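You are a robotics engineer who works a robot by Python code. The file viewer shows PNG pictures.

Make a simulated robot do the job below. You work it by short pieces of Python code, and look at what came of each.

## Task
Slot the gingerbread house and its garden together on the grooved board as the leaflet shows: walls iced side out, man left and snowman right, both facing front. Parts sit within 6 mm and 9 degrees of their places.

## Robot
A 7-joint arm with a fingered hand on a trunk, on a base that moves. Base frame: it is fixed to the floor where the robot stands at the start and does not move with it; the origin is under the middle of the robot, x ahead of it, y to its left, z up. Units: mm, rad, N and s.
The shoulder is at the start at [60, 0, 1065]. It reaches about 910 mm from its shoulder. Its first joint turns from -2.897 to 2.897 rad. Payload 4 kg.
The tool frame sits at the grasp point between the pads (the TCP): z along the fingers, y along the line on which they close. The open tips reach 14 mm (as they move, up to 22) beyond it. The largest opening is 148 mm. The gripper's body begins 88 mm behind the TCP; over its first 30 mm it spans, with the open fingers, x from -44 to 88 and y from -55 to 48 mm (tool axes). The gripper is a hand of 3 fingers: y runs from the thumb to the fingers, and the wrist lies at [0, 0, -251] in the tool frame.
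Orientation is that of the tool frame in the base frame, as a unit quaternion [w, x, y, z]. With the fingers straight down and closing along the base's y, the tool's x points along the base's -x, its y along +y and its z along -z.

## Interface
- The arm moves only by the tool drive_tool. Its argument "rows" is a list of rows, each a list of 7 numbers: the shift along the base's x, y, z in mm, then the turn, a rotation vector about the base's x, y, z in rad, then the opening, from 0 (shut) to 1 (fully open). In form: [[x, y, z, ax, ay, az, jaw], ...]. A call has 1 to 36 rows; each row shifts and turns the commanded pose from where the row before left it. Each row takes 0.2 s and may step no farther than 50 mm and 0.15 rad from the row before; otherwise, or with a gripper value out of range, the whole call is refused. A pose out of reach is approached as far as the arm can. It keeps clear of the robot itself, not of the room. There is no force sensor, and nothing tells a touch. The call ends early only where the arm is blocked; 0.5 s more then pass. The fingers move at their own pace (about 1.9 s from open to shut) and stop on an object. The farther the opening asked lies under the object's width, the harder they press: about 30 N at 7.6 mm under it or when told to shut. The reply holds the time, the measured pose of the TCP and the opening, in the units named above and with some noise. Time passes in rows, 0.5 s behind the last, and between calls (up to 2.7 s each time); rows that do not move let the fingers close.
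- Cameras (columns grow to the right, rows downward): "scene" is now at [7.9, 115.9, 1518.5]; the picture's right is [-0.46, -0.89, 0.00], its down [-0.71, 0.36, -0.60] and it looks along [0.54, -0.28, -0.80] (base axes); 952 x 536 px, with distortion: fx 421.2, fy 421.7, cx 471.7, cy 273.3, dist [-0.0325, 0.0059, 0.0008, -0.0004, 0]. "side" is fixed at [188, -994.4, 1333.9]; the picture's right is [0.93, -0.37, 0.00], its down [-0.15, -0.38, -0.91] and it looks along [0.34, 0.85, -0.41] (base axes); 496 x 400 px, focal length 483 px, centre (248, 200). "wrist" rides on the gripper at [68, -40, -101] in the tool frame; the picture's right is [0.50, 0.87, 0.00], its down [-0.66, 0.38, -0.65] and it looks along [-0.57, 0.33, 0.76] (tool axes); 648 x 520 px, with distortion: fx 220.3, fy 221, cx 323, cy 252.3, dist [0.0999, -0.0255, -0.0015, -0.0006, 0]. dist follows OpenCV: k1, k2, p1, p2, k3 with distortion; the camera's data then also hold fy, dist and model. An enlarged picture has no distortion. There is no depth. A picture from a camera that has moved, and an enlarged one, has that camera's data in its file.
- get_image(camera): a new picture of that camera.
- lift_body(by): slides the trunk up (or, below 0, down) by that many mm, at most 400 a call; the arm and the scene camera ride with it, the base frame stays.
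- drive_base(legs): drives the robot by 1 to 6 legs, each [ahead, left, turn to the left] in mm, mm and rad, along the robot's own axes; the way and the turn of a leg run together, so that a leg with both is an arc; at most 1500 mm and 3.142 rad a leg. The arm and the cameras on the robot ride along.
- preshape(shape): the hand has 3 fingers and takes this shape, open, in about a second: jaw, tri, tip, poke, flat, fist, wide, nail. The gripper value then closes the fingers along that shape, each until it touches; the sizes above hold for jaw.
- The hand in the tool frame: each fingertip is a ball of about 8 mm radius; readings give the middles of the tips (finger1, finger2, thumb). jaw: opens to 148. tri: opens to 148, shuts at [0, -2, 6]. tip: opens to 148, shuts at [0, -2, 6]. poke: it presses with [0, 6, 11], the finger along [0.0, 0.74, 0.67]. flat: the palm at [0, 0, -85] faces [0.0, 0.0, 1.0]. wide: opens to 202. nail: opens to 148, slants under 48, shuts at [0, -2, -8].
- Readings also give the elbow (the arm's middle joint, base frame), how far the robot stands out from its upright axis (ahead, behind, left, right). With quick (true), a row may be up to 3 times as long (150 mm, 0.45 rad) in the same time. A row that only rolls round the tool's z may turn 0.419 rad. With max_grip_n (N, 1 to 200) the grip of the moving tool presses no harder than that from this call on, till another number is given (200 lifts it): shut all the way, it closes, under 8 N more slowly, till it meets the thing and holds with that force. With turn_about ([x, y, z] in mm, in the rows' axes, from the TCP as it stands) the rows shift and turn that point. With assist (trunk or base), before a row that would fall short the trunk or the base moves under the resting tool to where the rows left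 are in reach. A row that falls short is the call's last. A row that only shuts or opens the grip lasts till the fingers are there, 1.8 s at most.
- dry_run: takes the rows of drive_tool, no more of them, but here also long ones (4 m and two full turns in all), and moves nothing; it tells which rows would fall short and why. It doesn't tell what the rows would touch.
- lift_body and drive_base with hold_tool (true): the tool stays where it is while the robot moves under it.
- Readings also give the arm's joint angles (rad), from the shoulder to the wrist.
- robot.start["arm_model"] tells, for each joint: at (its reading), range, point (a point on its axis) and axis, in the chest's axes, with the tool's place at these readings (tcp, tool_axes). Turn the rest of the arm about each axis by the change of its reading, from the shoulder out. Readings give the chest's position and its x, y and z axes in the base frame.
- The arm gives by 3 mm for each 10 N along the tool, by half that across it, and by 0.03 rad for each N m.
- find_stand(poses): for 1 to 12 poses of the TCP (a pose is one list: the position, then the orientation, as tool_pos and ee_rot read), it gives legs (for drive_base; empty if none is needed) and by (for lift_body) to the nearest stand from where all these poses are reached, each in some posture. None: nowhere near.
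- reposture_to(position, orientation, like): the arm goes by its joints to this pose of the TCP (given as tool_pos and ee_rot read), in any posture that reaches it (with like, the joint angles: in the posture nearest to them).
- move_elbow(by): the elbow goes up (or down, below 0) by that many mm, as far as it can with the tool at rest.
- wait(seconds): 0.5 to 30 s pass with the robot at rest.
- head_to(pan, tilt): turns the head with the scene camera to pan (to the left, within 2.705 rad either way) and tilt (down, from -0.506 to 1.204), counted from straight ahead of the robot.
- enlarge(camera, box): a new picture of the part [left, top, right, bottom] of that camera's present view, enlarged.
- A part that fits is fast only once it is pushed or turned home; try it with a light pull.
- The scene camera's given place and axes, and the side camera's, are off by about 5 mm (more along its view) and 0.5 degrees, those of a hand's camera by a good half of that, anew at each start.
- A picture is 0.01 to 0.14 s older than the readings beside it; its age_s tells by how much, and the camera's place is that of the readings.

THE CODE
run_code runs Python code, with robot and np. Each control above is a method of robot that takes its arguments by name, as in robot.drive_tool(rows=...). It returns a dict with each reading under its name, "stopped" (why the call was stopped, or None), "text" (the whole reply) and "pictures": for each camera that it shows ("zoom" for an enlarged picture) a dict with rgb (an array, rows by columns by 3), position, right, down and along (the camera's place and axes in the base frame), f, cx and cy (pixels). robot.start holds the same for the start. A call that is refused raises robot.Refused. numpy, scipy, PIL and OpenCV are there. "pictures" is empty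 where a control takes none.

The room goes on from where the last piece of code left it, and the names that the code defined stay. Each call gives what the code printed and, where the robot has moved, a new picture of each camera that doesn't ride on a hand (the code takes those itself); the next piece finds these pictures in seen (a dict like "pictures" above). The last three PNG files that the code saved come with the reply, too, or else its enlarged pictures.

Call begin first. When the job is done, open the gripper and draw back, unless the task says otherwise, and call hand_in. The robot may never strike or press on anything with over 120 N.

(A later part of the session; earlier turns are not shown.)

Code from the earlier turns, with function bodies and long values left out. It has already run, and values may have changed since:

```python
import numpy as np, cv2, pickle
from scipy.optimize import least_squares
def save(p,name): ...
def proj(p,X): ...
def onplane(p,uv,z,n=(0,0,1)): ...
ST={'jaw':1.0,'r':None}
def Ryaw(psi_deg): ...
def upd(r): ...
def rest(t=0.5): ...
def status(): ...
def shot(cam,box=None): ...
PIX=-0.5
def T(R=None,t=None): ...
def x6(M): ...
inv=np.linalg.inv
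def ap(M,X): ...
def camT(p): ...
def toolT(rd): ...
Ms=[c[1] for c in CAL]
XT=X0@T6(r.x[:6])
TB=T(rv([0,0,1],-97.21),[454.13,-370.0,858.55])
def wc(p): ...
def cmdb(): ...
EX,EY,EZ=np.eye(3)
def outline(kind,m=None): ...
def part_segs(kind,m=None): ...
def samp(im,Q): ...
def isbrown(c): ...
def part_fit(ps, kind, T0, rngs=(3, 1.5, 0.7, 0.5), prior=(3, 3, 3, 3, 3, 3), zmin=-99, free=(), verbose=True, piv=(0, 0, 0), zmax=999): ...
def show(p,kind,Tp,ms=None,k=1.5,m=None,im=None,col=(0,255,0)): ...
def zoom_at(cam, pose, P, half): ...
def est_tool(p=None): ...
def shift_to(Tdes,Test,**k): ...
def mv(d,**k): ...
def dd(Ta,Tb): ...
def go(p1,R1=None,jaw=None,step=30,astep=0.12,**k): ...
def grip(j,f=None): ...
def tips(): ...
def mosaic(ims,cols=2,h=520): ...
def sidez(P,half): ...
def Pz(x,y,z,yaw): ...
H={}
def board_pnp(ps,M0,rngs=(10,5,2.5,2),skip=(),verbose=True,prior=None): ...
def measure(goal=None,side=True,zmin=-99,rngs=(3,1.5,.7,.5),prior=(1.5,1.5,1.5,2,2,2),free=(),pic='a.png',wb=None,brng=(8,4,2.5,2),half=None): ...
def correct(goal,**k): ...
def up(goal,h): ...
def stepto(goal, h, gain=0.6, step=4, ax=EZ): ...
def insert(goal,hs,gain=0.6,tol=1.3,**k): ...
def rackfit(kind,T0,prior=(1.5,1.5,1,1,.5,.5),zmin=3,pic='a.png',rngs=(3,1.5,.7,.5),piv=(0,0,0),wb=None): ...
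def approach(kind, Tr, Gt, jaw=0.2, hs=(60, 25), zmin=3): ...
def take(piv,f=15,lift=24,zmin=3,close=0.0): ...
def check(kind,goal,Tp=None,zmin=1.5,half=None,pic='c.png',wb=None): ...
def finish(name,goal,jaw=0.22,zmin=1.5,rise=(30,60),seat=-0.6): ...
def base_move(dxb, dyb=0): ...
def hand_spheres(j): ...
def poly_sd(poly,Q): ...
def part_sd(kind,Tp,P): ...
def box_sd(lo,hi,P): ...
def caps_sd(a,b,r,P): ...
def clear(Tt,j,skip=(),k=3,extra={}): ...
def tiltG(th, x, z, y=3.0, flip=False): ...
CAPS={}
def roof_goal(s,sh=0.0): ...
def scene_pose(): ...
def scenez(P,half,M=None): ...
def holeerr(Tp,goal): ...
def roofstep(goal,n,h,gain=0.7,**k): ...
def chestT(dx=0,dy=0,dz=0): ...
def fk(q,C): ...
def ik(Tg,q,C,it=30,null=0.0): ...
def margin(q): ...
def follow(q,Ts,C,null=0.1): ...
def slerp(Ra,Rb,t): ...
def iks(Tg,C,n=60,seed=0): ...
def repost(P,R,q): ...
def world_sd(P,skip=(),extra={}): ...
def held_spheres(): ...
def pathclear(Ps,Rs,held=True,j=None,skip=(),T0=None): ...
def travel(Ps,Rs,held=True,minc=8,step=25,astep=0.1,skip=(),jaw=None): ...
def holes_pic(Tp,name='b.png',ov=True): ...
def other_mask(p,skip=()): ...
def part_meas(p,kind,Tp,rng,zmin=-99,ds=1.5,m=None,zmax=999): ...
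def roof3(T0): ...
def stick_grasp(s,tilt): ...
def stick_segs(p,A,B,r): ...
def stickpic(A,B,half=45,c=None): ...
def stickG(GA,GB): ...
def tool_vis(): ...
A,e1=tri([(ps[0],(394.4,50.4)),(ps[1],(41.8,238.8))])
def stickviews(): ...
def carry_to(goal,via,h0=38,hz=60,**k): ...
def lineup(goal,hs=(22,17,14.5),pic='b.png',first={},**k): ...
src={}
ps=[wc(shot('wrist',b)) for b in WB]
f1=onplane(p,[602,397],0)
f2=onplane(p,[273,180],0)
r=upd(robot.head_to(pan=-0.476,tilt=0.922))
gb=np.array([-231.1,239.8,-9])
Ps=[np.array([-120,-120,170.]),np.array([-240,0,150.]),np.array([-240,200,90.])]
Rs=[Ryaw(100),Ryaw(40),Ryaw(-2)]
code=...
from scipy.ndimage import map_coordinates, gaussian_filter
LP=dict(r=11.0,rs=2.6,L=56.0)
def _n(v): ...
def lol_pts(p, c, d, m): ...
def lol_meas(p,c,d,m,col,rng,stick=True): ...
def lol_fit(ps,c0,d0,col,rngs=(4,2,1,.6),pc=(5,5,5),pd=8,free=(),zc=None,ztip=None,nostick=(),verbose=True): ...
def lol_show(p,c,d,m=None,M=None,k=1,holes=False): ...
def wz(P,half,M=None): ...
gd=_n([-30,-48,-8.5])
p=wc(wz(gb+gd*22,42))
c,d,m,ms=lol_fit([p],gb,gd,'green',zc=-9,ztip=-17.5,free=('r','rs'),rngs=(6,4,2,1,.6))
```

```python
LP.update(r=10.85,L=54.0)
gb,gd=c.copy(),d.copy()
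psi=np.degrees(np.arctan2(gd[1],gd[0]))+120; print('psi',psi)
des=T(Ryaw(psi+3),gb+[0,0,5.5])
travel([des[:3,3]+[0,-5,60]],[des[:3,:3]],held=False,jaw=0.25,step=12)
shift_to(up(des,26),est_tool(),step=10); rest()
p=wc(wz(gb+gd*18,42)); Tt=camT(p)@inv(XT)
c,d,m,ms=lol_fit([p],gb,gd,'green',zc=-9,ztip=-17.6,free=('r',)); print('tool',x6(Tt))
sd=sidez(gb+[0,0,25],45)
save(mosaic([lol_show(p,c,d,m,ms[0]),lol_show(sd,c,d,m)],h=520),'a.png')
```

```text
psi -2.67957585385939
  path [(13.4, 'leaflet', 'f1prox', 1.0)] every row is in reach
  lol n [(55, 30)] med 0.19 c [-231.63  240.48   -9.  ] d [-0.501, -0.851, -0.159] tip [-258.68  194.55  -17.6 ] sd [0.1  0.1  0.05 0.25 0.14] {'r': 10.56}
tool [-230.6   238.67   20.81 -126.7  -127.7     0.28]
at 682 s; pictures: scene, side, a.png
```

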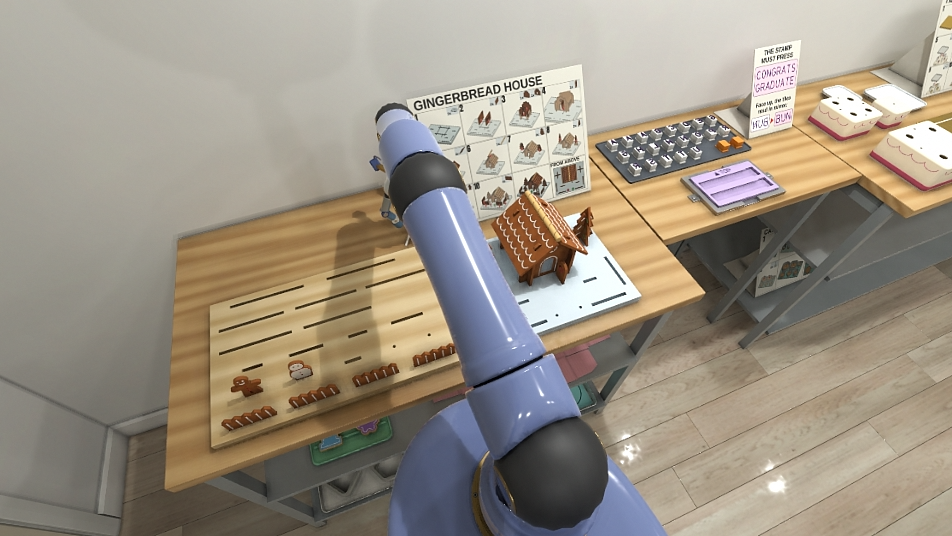

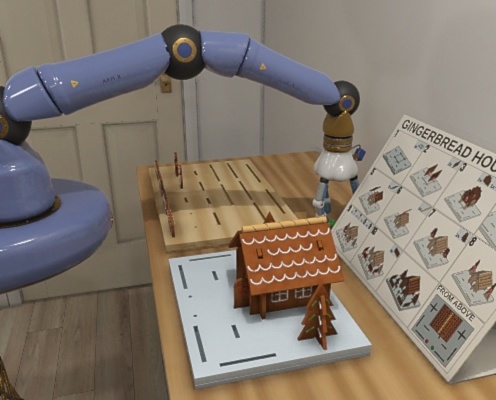

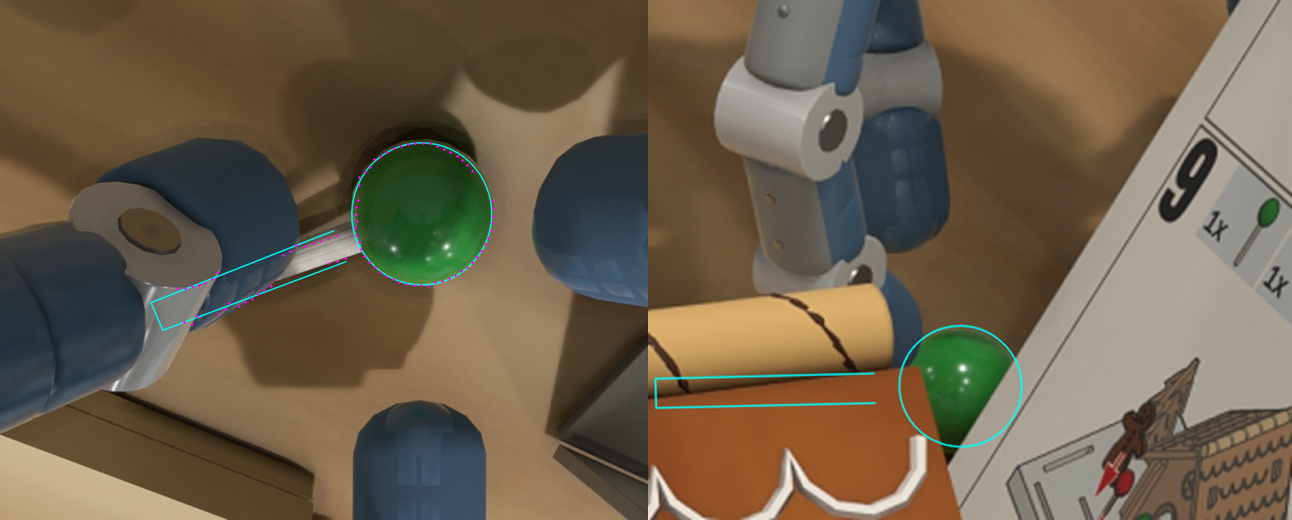

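```python
code='''
_lm0=globals().get('_lm0',lol_meas)
def jaw_now():
    t=np.array(ST['r']['fingertips'],float); return (np.linalg.norm(t[:,:2],axis=1).mean()-8)/74
def lol_meas(p,c,d,m,col,rng,stick=True):
    M=_lm0(p,c,d,m,col,rng,stick)
    if not len(M) or H.get('Tm') is None: return M
    S,tag=hand_spheres(jaw_now()); k=[i for i,t in enumerate(tag) if t not in('cam','wrist','palm')]; S=S[k]
    o=np.array(p['position'],float); Q=ap(H['Tm'],S[:,:3])-o; P=lol_pts(p,c,d,m)[0][M[:,0].astype(int)]-o; D=np.linalg.norm(P,axis=1); V=P/D[:,None]
    t=V@Q.T; dist=np.sqrt(np.maximum(0,(Q*Q).sum(1)[None]-t*t))-S[:,3][None]
    bad=((dist<1.5)&(t<D[:,None]+2)&(t>0)).any(1)
    return M[~bad]
'''
open('/workdir/runs/start0/lib21.py','w').write(code); exec(code)
des=T(des[:3,:3],c+[0,0,5.5]); shift_to(up(des,6),Tt,step=6); rest()
p=wc(wz(gb+gd*14,42)); Tt=camT(p)@inv(XT); H['Tm']=Tt
c,d,m,ms=lol_fit([p],c,gd,'green',zc=-9,ztip=-17.6,free=('r',),pd=1); print('tool',x6(Tt),'ball in tool',ap(inv(Tt),c))
des=T(des[:3,:3],c+[0,0,5.5]); shift_to(des,Tt,step=3); rest()
p=wc(wz(gb+gd*14,42)); Tt=camT(p)@inv(XT); H['Tm']=Tt
c,d,m,ms=lol_fit([p],c,gd,'green',zc=-9,ztip=-17.6,free=('r',),pd=1); print('tool',x6(Tt),'ball in tool',ap(inv(Tt),c)); tips()
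sd=sidez(gb+[0,0,25],45)
save(mosaic([lol_show(p,c,d,m,ms[0]),lol_show(sd,c,d,m)],h=520),'a.png')
```

```text
lol n [(43, 24)] med 0.06 c [-230.79  240.52   -9.  ] d [-0.535, -0.83, -0.159] tip [-259.65  195.7   -17.6 ] sd [0.1  0.11 0.05 0.22 0.12] {'r': 10.59}
tool [-229.8   241.66    4.1   126.71  127.66    0.63] ball in tool [-1.17 -1.08 13.09]
  lol n [(38, 26)] med 0.05 c [-231.42  240.01   -9.  ] d [-0.534, -0.83, -0.159] tip [-260.27  195.18  -17.6 ] sd [0.1  0.11 0.05 0.23 0.12] {'r': 10.64}
tool [-233.22  240.72   -2.1  -126.73 -127.65    0.42] ball in tool [-0.7   1.83  6.89]
w 35.9 [[23.5, 12.7, 6.1], [-22.0, 12.7, 6.1], [0.3, -27.8, 5.8]]
at 685 s; pictures: scene, side, a.png
```

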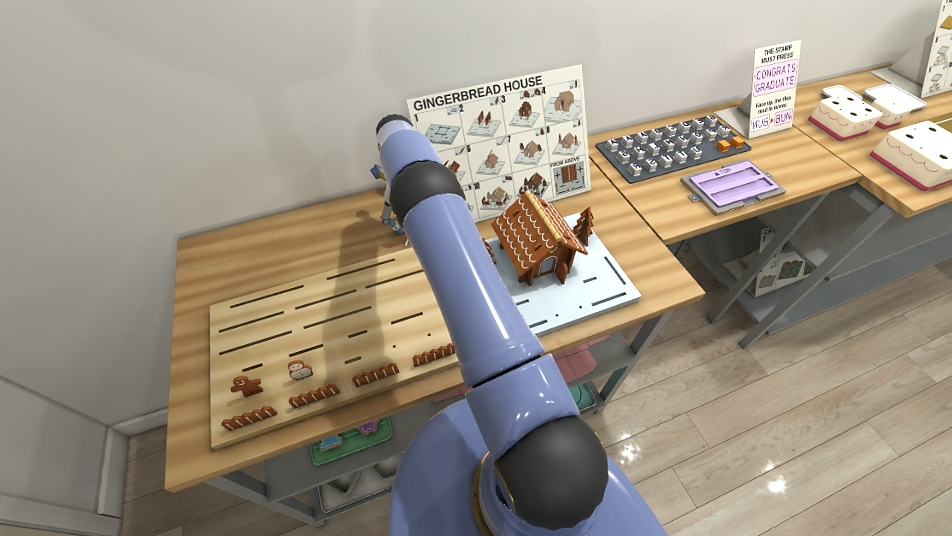

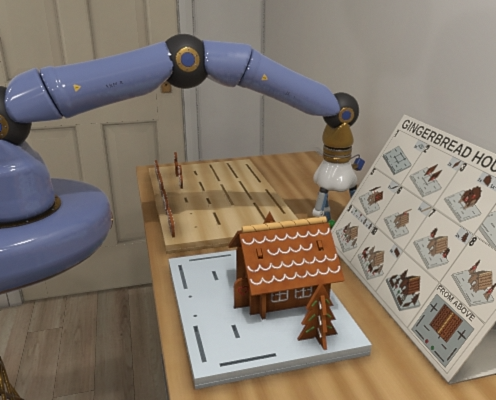

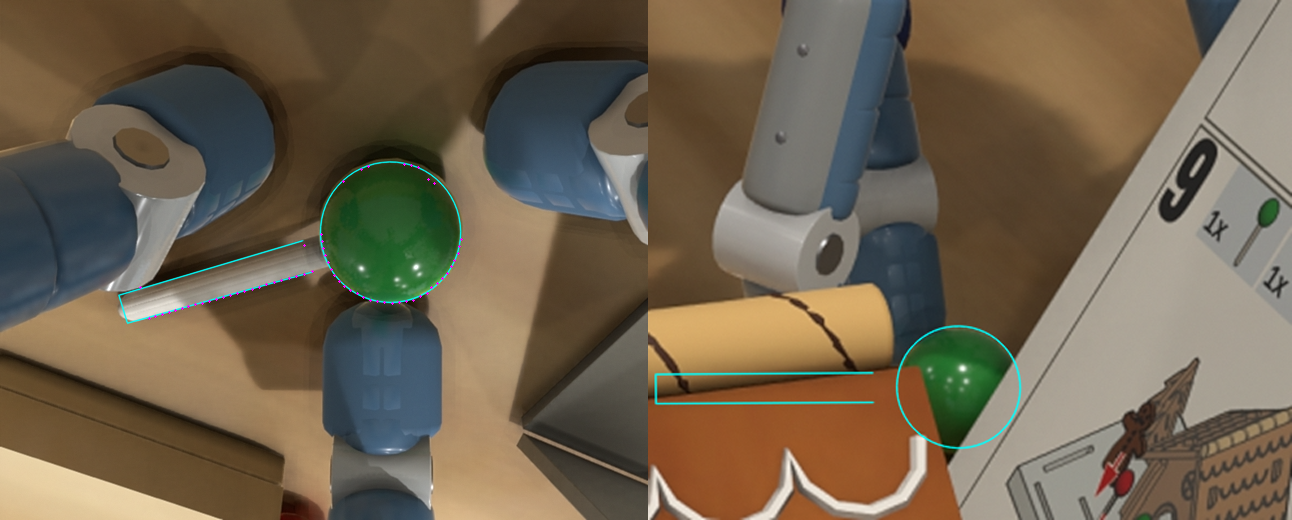

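```python
LP['r']=10.62
mv([0.8,-0.3,-1.4],step=2); rest()
print('tool',x6(est_tool()))
grip(0.17,6); rest(); tips()
grip(0.0,6); rest(1.0); tips()
def inhand(col,pc=(3,3,3),pd=8,rngs=(4,2,1,.6)):
    ct,dt=H['lol']; A=inv(TB)@toolT(ST['r'])
    p=wc(wz(ap(A,ct+dt*18),42)); Tt=camT(p)@inv(XT); H['Tm']=Tt
    c,d,m,ms=lol_fit([p],ap(Tt,ct),Tt[:3,:3]@dt,col,pc=pc,pd=pd,rngs=rngs)
    print('  tool',x6(Tt),'ball in tool',ap(inv(Tt),c),'dir',np.round(Tt[:3,:3].T@d,3).tolist())
    return p,Tt,c,d,m,ms
H['lol']=(np.array([0,0,6.]),Tt[:3,:3].T@d)
p,Tt,c,d,m,ms=inhand('green',pc=(2,2,0.7),pd=3); i0=lol_show(p,c,d,m,ms[0])
mv([0,0,16],step=4); rest(); tips()
p,Tt,c,d,m,ms=inhand('green',pc=(2,2,0.7),pd=3)
save(mosaic([i0,lol_show(p,c,d,m,ms[0]),lol_show(sidez(c,45),c,d,m)],h=500),'a.png')
```

```text
tool [-231.57  240.41   -3.21 -126.67 -127.72    0.4 ]
w 24.4 [[17.9, 10.5, 5.6], [-18.6, 10.4, 6.2], [-0.1, -21.3, 6.3]]
w 14.8 [[12.1, 6.6, 5.7], [-14.1, 8.4, 6.0], [0.2, -14.8, 5.5]]
  lol n [(19, 4)] med 0.04 c [-230.78  238.06   -8.4 ] d [-0.531, -0.833, -0.156] tip [-259.46  193.09  -16.83] sd [0.35 0.54 0.66 2.77 1.31] {}
  tool [-231.41  239.44   -2.54 -126.62 -127.79    0.55] ball in tool [-1.37  0.66  5.86] dir [-0.827, -0.538, 0.162]
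w 15.1 [[13.3, 7.7, 6.0], [-15.0, 8.3, 6.4], [0.2, -14.8, 5.5]]
  lol n [(22, 4)] med 0.06 c [-229.41  238.61    6.85] d [-0.555, -0.811, -0.183] tip [-259.4   194.8    -3.05] sd [0.28 0.43 0.56 2.8  1.25] {}
  tool [-230.09  240.31   12.63 -126.56 -127.78    0.38] ball in tool [-1.7   0.69  5.78] dir [-0.806, -0.562, 0.187]
at 691 s; pictures: scene, side, a.png
```

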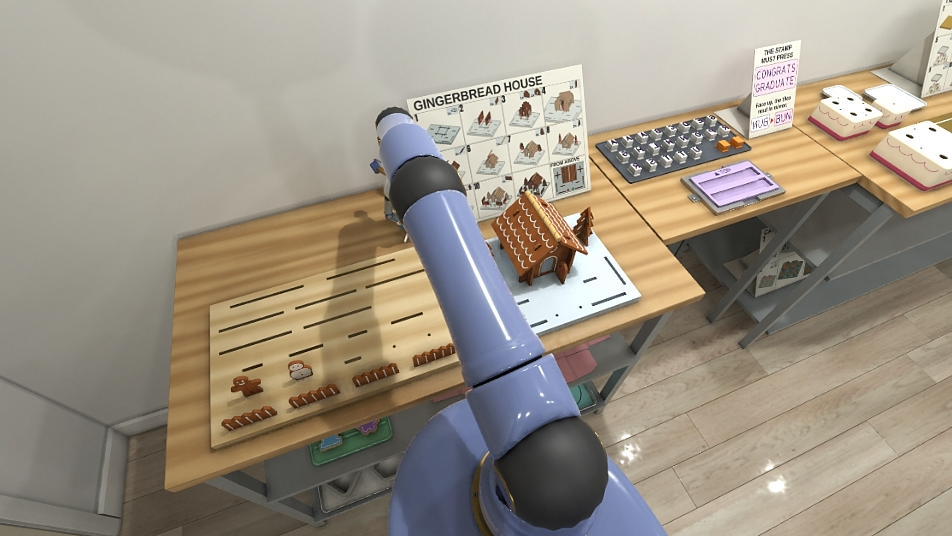

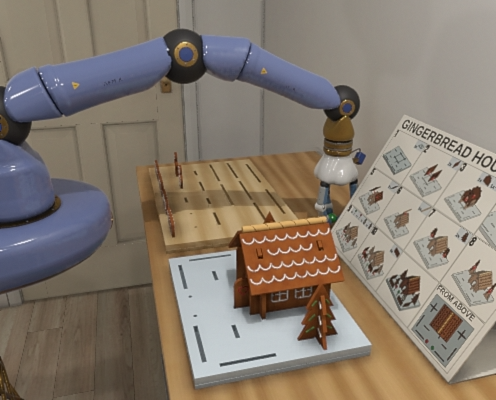

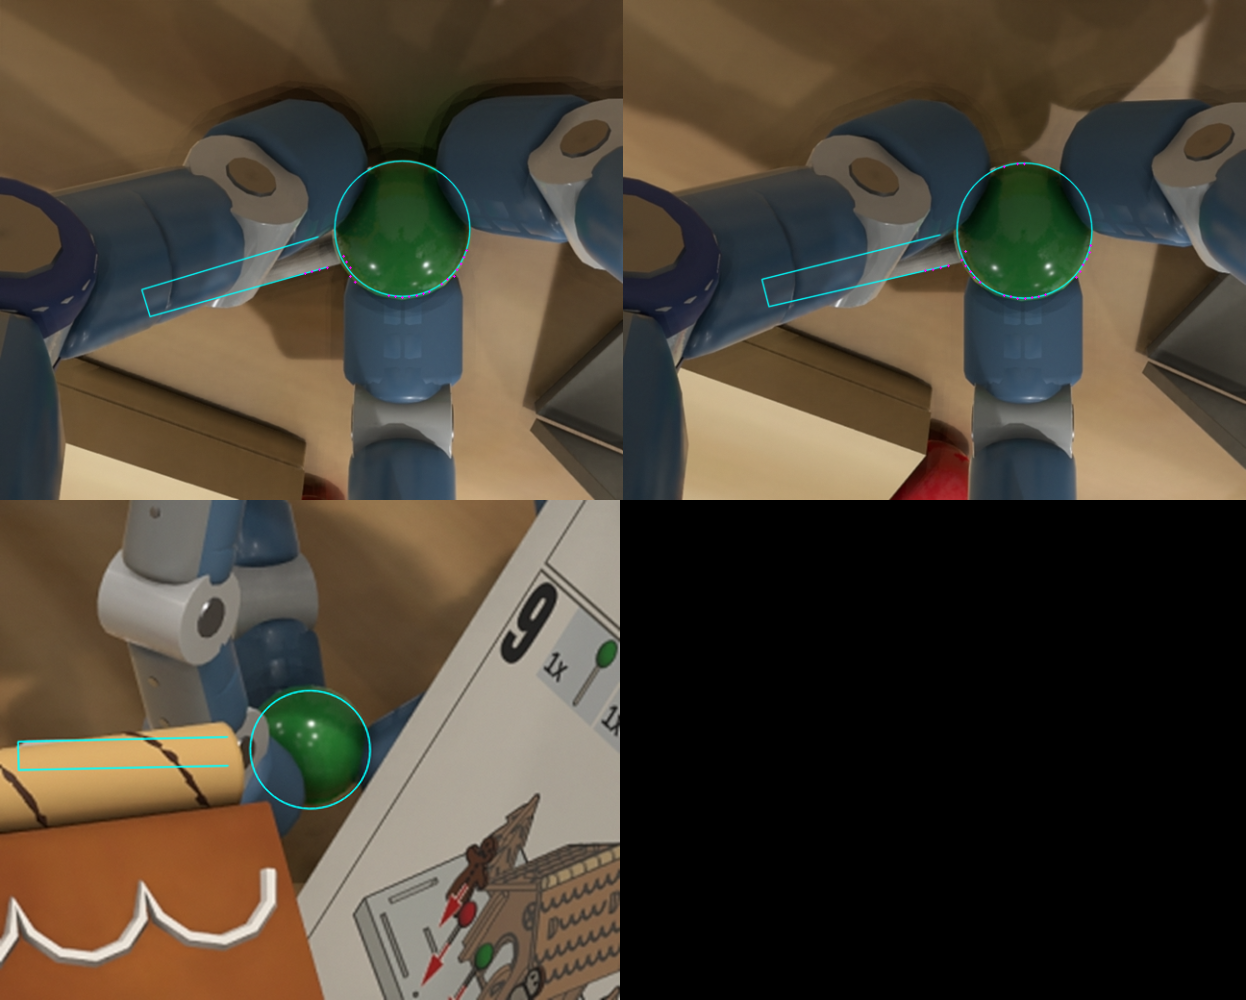

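```python
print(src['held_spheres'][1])
CAPS.pop('green')
H['lol']=(ap(inv(Tt),c),Tt[:3,:3].T@d)
def lolspheres():
    ct,dt=H['lol']; H['spheres']=np.array([[*ct,11]]+[[*(ct+dt*s),3] for s in np.arange(12,55,4)])
lolspheres()
C=cmdb()
travel([C[:3,3]+[-5,-12,45],np.array([-245,130,110.]),np.array([-330,-20,140.])],[C[:3,:3],Ryaw(10),Ryaw(30)],step=15,astep=0.06)
tips()
Ms=scene_pose(); A=inv(TB)@toolT(ST['r']); ct,dt=H['lol']; c0=ap(A,ct); d0=A[:3,:3]@dt
ps=[wc(wz(c0+d0*18,42)),sidez(c0+d0*20,42),scenez(c0+d0*20,42,Ms)]
save(mosaic([lol_show(p,c0,d0) for p in ps],h=500),'a.png')
```

```text
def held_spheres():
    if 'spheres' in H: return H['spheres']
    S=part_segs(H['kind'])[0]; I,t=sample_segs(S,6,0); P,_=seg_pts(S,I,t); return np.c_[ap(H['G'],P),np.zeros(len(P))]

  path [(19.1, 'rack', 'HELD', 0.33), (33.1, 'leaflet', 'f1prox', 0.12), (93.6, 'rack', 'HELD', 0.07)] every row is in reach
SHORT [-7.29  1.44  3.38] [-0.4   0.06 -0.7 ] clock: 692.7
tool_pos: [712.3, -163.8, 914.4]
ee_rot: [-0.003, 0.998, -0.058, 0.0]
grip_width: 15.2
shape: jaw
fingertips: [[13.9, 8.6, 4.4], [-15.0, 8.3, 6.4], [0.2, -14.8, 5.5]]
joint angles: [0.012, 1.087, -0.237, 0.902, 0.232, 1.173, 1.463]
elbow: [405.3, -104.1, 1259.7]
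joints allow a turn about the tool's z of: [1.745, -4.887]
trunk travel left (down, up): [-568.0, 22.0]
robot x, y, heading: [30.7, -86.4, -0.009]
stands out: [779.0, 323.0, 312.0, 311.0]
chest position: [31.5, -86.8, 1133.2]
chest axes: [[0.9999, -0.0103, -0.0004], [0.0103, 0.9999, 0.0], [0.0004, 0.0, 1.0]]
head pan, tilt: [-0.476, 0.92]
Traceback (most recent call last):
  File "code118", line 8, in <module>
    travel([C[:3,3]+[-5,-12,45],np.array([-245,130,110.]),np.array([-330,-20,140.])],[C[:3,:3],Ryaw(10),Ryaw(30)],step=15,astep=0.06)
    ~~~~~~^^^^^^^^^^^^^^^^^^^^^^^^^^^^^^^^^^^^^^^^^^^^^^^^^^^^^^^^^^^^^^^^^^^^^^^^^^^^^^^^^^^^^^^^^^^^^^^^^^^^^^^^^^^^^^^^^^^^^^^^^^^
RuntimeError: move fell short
at 693 s; pictures: scene, side
```

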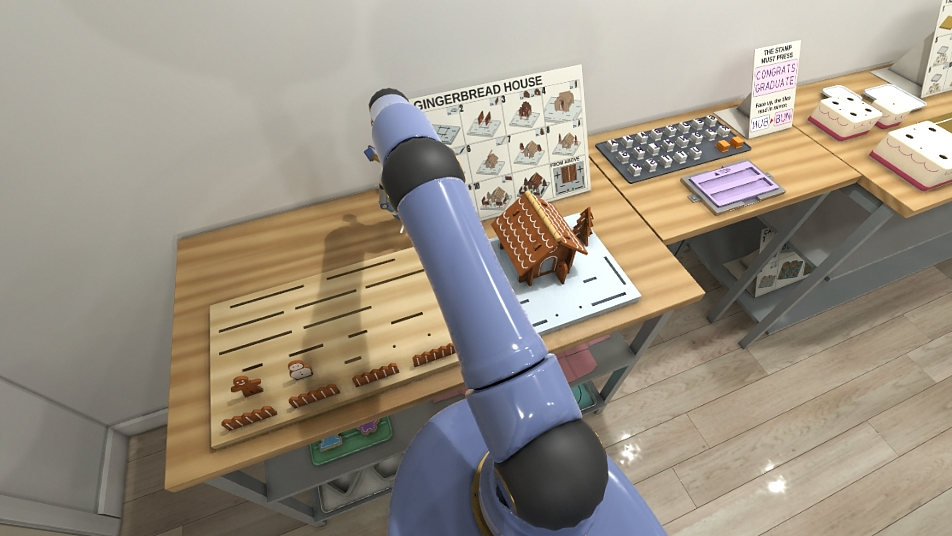

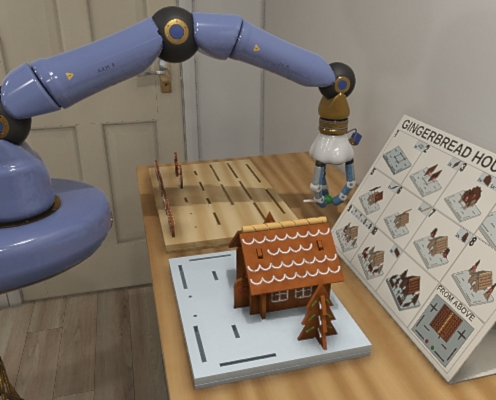

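```python
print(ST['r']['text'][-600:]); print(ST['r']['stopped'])
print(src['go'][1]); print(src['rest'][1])
rest(1.0); print(x6(cmdb()), x6(inv(TB)@toolT(ST['r']))); tips()
save(shot('wrist')['rgb'],'a.png')
```

```text
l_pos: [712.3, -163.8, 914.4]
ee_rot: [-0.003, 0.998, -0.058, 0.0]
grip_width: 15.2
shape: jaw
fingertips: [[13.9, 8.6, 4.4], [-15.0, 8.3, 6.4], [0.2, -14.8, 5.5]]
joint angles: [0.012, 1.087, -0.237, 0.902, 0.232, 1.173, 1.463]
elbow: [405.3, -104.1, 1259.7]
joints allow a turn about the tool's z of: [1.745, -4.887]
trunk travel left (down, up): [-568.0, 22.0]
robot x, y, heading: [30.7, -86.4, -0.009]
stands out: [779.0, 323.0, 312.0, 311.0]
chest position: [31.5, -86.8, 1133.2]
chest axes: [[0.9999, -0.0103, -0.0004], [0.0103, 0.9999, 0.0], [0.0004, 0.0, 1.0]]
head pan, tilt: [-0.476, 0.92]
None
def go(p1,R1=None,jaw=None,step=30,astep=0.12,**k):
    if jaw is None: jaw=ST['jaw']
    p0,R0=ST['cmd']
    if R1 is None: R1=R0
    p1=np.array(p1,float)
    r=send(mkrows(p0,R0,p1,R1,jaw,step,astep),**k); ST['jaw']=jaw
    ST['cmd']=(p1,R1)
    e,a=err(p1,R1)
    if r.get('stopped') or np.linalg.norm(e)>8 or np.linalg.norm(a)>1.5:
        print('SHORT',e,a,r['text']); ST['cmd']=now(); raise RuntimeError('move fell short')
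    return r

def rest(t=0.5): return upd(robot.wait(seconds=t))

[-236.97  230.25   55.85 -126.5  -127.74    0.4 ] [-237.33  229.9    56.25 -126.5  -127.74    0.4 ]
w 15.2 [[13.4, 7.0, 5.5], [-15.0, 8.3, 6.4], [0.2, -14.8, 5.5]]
at 694 s; pictures: scene, side, a.png
```

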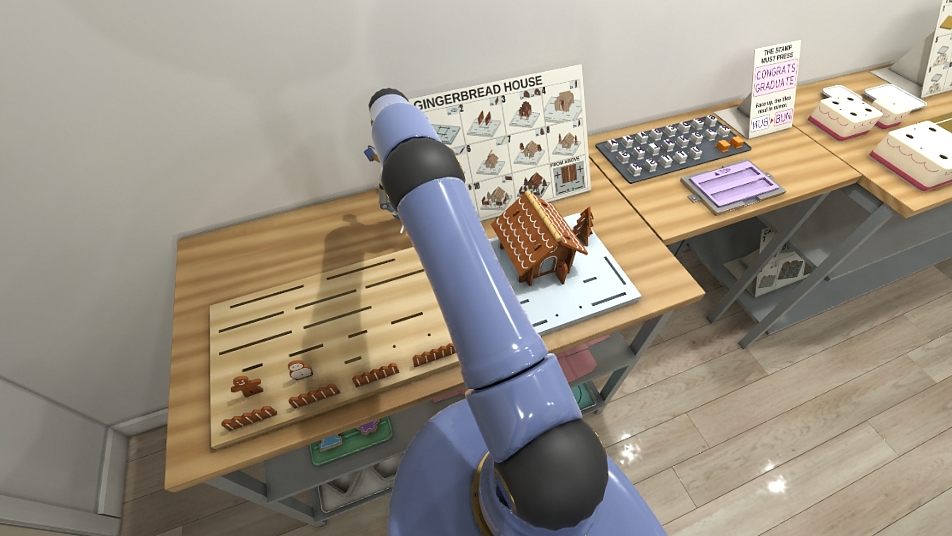

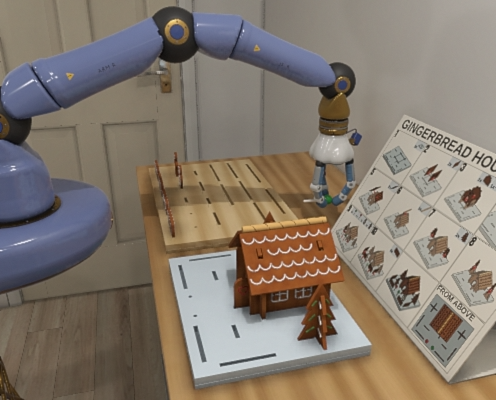

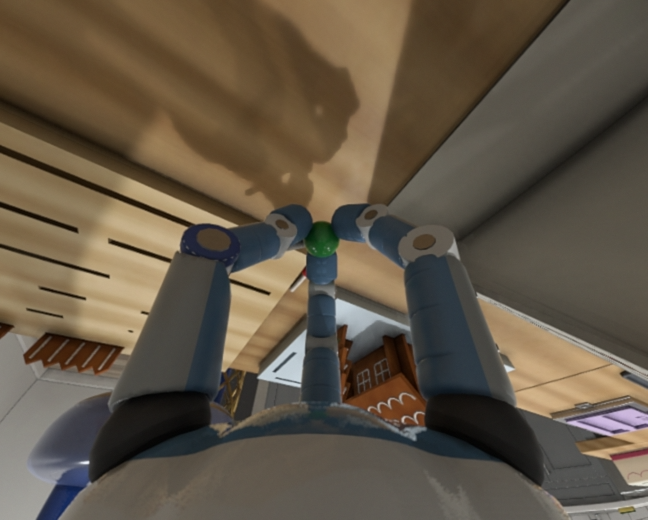

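```python
travel([np.array([-245,130,110.]),np.array([-330,-20,140.])],[Ryaw(10),Ryaw(30)],step=15,astep=0.06)
tips()
Ms=scene_pose(); A=inv(TB)@toolT(ST['r']); ct,dt=H['lol']; c0=ap(A,ct); d0=A[:3,:3]@dt
ps=[wc(wz(c0+d0*18,42)),sidez(c0+d0*20,42),scenez(c0+d0*20,42,Ms)]
save(mosaic([lol_show(p,c0,d0) for p in ps],h=500),'a.png')
```

```text
path [(28.7, 'leaflet', 'f1prox', 0.11), (93.6, 'rack', 'HELD', 0.07)] every row is in reach
w 0.0 [[6.0, 4.0, 5.7], [-5.9, 4.8, 6.1], [0.3, -6.1, 7.3]]
at 699 s; pictures: scene, side, a.png
```

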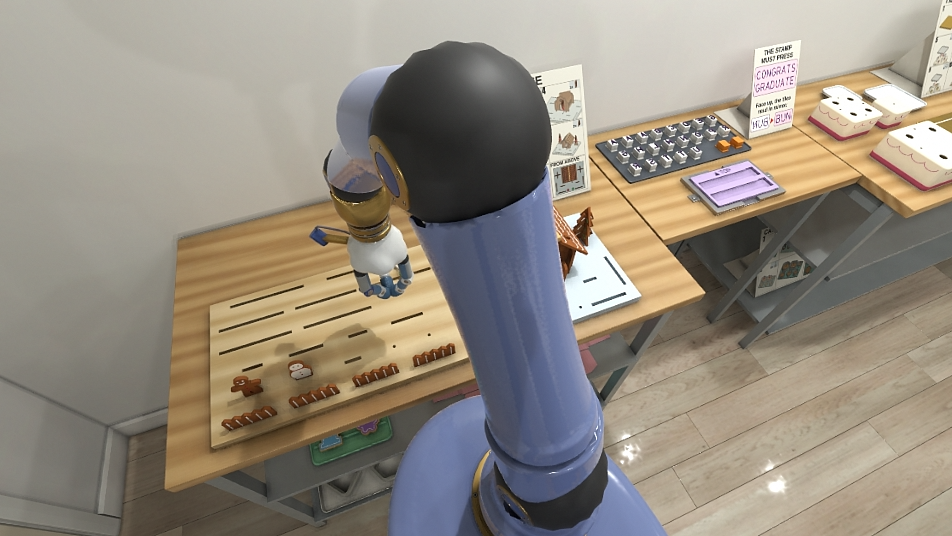

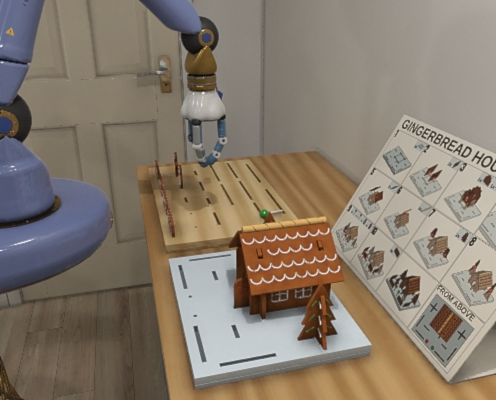

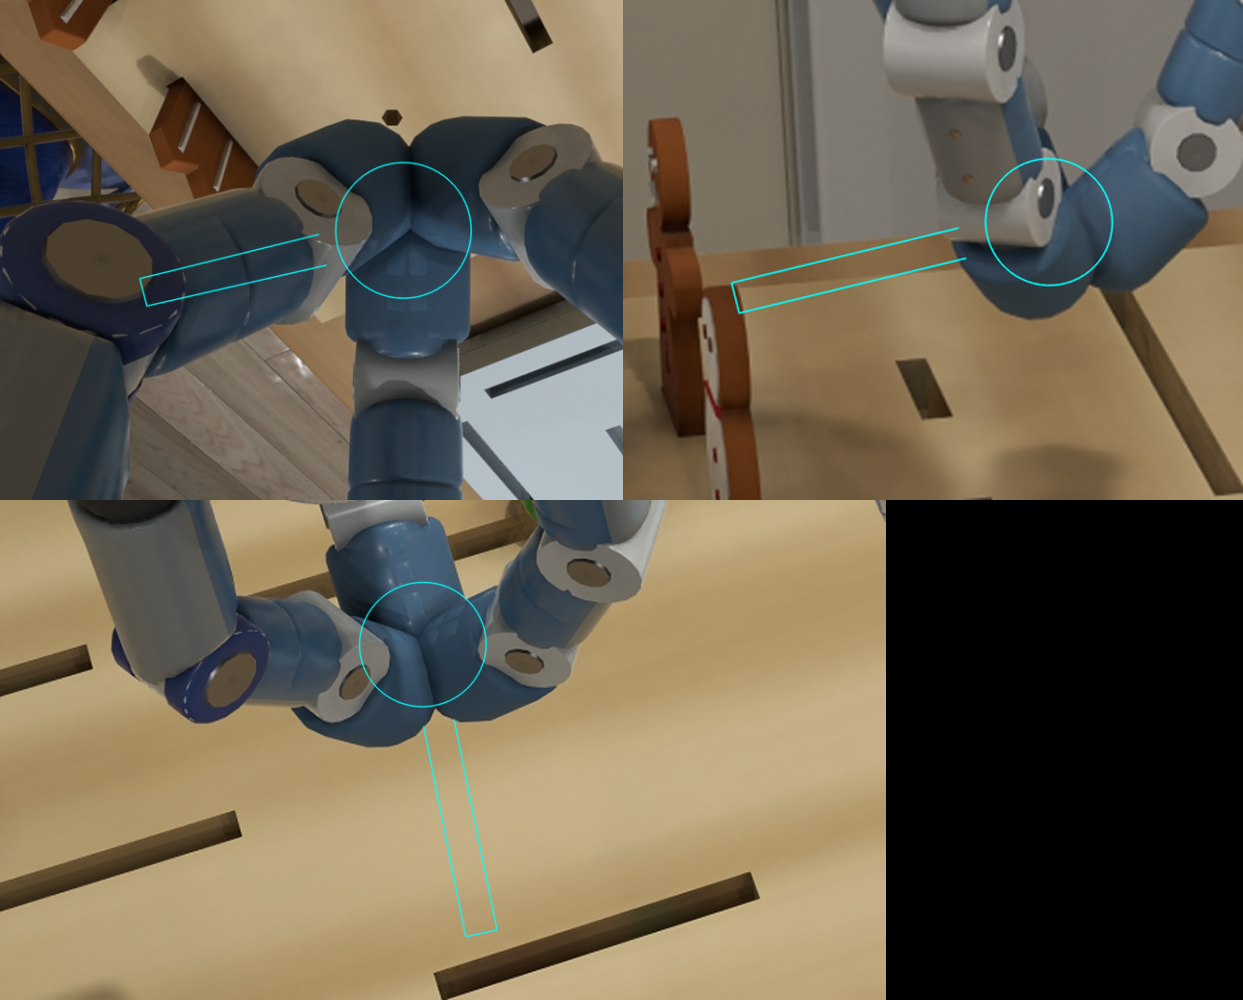

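```python
a=sidez([-280,80,10],70); rest(1.0); b=sidez([-280,80,10],70); w=wc(shot('wrist'))
save(mosaic([a['rgb'],b['rgb'],w['rgb']],h=500),'a.png')
```

```text
at 700 s; pictures: scene, side, a.png
```

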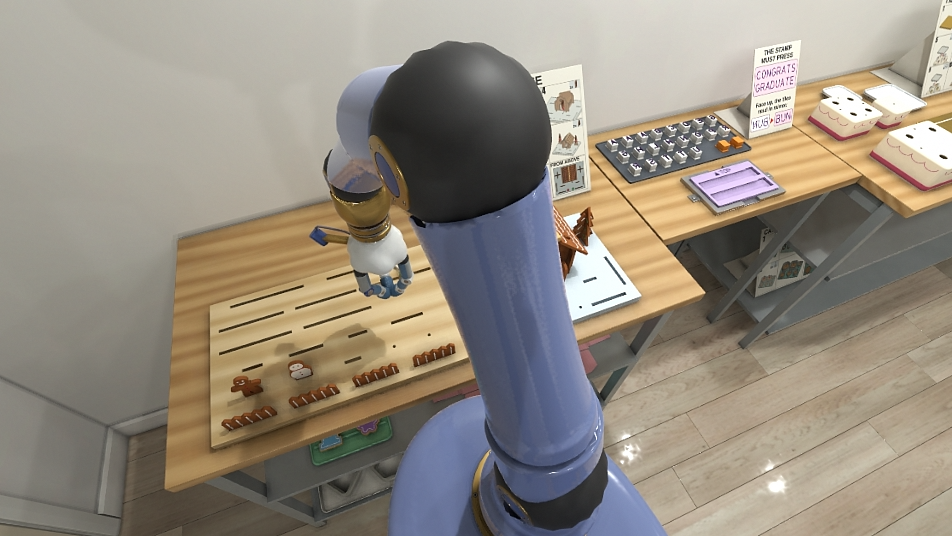

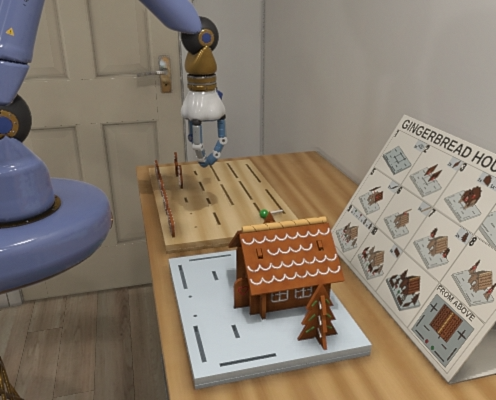

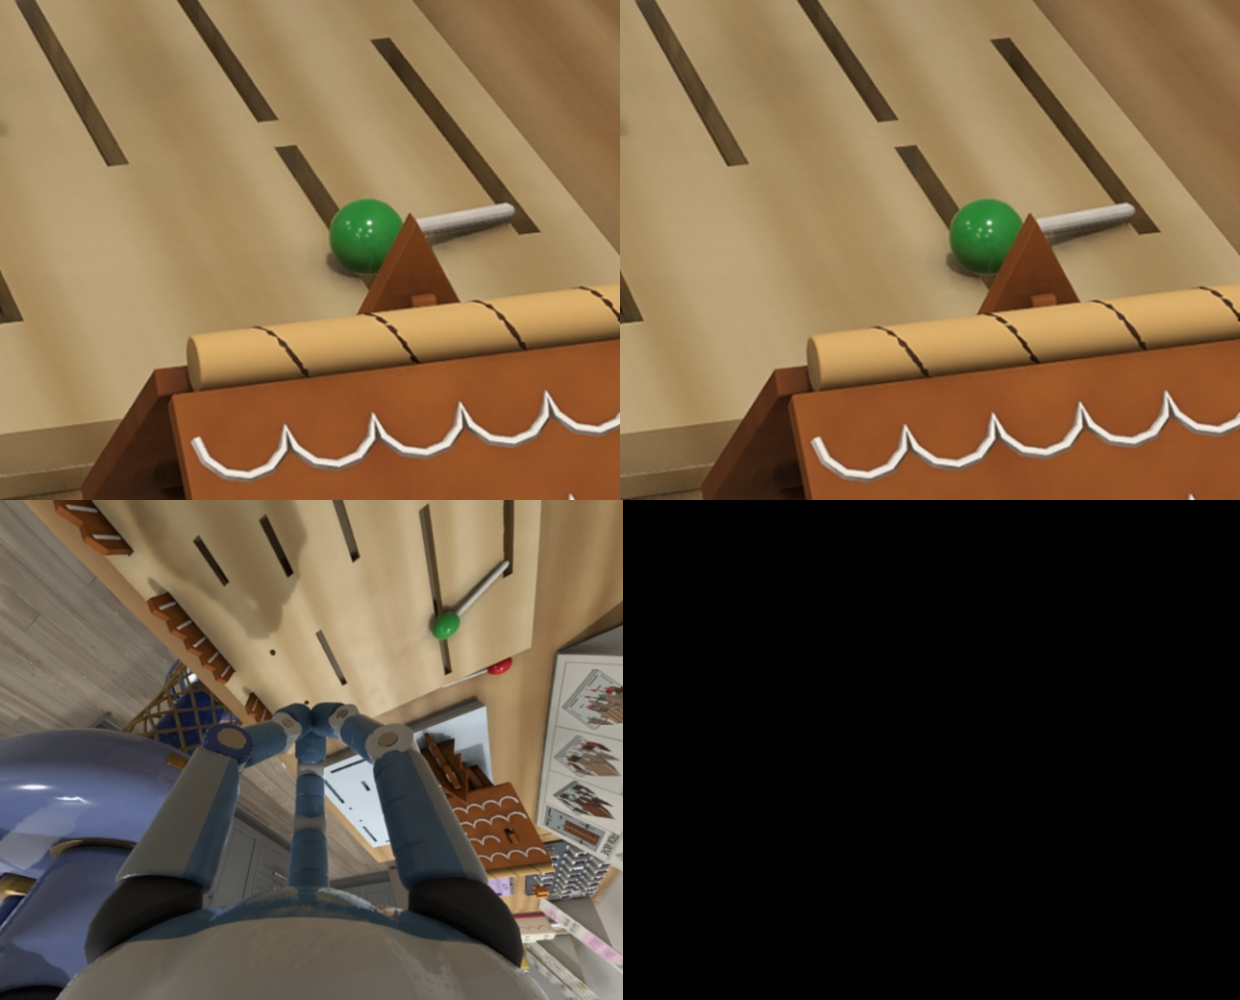

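```python
H.pop('spheres'); H['Tm']=None
c0=onplane(w,[446/623*648,(626-500)/500*520],10.2); t0=onplane(w,[507/623*648,(564-500)/500*520],2); print(c0,t0)
d0=_n(t0-c0); az=np.degrees(np.arctan2(d0[1],d0[0])); print('az',az)
CAPS['green']=[(c0,c0,11),(c0,t0,2.6)]
travel([np.array([-300,40,130.]),c0+[0,0,70]],[Ryaw(80),Ryaw(az)],held=False,jaw=0.25)
p=wc(wz(c0+d0*18,42)); Tt=camT(p)@inv(XT); H['Tm']=Tt
sd=sidez(c0+d0*20,42)
c,d,m,ms=lol_fit([p,sd],c0,d0,'green',free=('r',),rngs=(6,4,2,1,.6))
save(mosaic([lol_show(p,c,d,m,ms[0]),lol_show(sd,c,d,m,ms[1])],h=520),'a.png'); status()
```

```text
[-285.68   99.54   10.2 ] [-303.9   149.33    2.  ]
az 110.09789220204095
  path [(105.6, 'green', 'f2tip', 1.0), (50.0, 'green', 'f2tip', 1.0)] every row is in reach
  lol n [(51, 24), (34, 32)] med 0.09 c [-285.66   98.74    9.49] d [-0.365, 0.921, -0.134] tip [-305.38  148.49    2.25] sd [0.08 0.08 0.14 0.22 0.29] {'r': 10.58}
pos [588.1, -99.1, 941.1] q [0.003, 0.626, 0.78, 0.002] w 37.5 tips [[22.8, 13.7, 5.5], [-22.6, 13.1, 6.0], [0.6, -25.9, 6.0]] 
  J [0.082, 0.642, 0.098, 1.663, -0.084, 0.836, -0.176] elbow [320.4, -103.8, 1380.9] chest [31.2, -86.8, 1133.2] base [30.7, -86.4, -0.009] t 704.6
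at 705 s; pictures: scene, side, a.png
```

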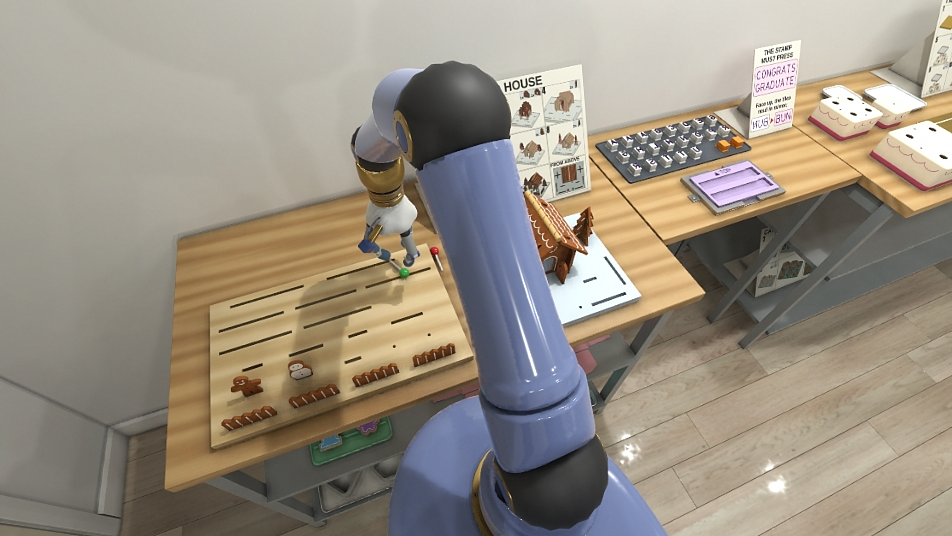

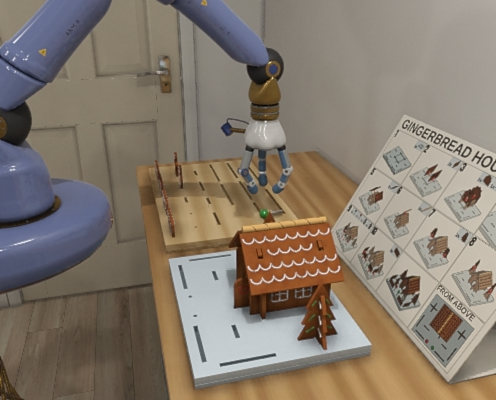

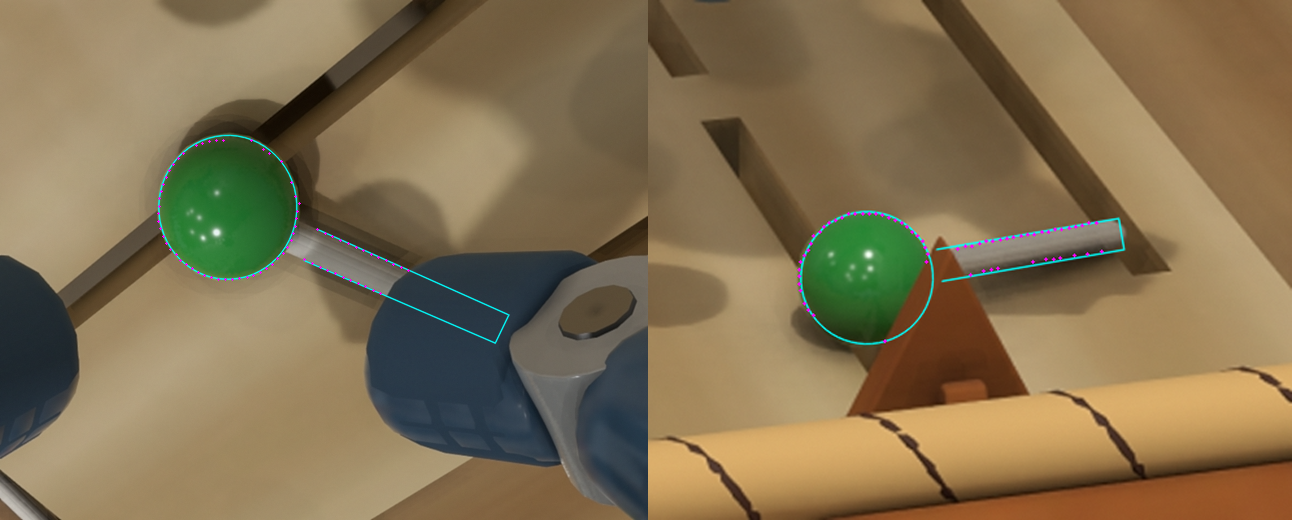

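```python
gb,gd=c.copy(),d.copy(); gb[2]=9.9
psi=np.degrees(np.arctan2(gd[1],gd[0]))
des=T(Ryaw(psi),[gb[0],gb[1],14.9])
shift_to(up(des,20),Tt,step=12); rest()
def look(c,d,col='green',zc=None,pd=2,pc=(3,3,3),side=True,rngs=(4,2,1,.6)):
    p=wc(wz(c+d*14,42)); Tt=camT(p)@inv(XT); H['Tm']=Tt
    sd=sidez(c+d*12+[0,0,8],40)
    c,d,m,ms=lol_fit([p,sd] if side else [p],c,d,col,zc=zc,pd=pd,pc=pc,rngs=rngs,verbose=False)
    print('  tool',x6(Tt)[:3],'ball',c,'in tool',ap(inv(Tt),c),'dir',np.round(Tt[:3,:3].T@d,3).tolist(),'n',[(int((M[:,0]<60).sum()),int((M[:,0]>=60).sum())) for M in ms])
    H['im']=[lol_show(p,c,d,m,ms[0]),lol_show(sd,c,d,m,ms[1] if side else None)]
    return Tt,c,d
Tt,c,d=look(gb,gd,zc=9.9)
for h in (5,0):
    des=T(des[:3,:3],[c[0],c[1],14.9]); e=dd(Tt,des)
    shift_to(T(des[:3,:3],des[:3,3]+[e[0]*0.3,e[1]*0.3,h]),Tt,step=5); rest(); Tt,c,d=look(c,d,zc=9.9)
save(mosaic(H['im'],h=520),'a.png'); tips()
```

```text
tool [-286.6    97.23   34.18] ball [-285.02   98.53    9.87] in tool [-2.12  0.65 24.29] dir [-0.003, 0.99, 0.144] n [(44, 26), (33, 10)]
  tool [-284.79   97.66   19.5 ] ball [-284.92   98.12    9.9 ] in tool [-0.    0.46  9.61] dir [-0.008, 0.989, 0.149] n [(40, 38), (24, 2)]
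  tool [-285.45   98.68   16.14] ball [-285.68   98.05    9.89] in tool [ 0.45 -0.52  6.25] dir [-0.01, 0.987, 0.158] n [(38, 46), (24, 5)]
w 37.3 [[22.5, 13.3, 6.5], [-22.6, 13.1, 6.0], [0.6, -25.9, 6.0]]
at 709 s; pictures: scene, side, a.png
```

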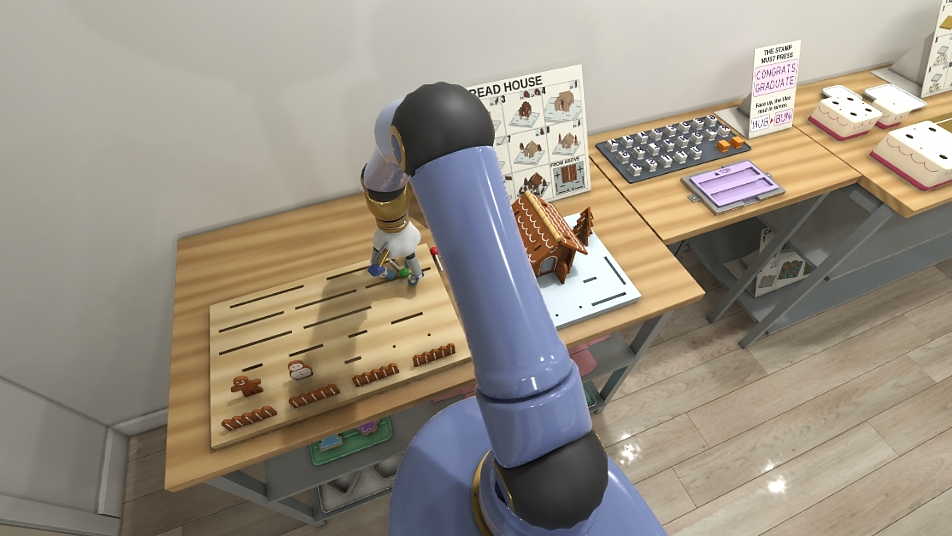

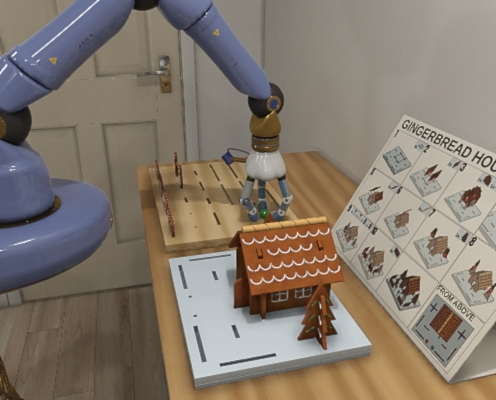

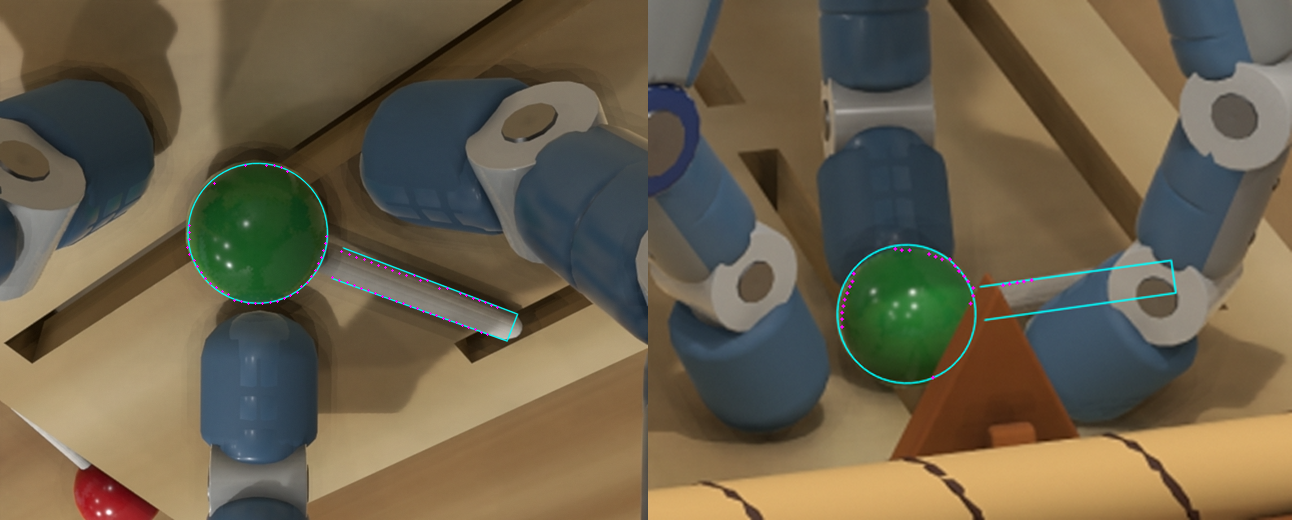

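```python
def sph(im,p,c,r,col=(255,255,0),k=1):
    P,U=lol_pts(p,np.array(c,float),EX*1.0,dict(r=r,rs=1,L=20)); q=np.round(((proj(p,P[:60])+0.5)*k-0.5)*16).astype(np.int32)
    cv2.polylines(im,[q],True,col,1,cv2.LINE_AA,4); u=((proj(p,c)+0.5)*k-0.5); cv2.circle(im,(int(u[0]),int(u[1])),2,col,-1)
Ms=scene_pose()
ps=[wc(wz(c,32)),sidez(c+[0,0,3],30),scenez(c,25,Ms)]
Tt=camT(ps[0])@inv(XT); ims=[]
for p in ps:
    k=1.4 if p['cam']!='side' else 1.82
    im=lol_show(p,c,d,k=k)
    for t in ST['r']['fingertips']: sph(im,p,ap(Tt,t),8,k=k)
    ims.append(im)
save(mosaic(ims[:2],h=720),'a.png'); save(ims[2],'b.png')
```

```text
at 709 s; pictures: a.png, b.png
```

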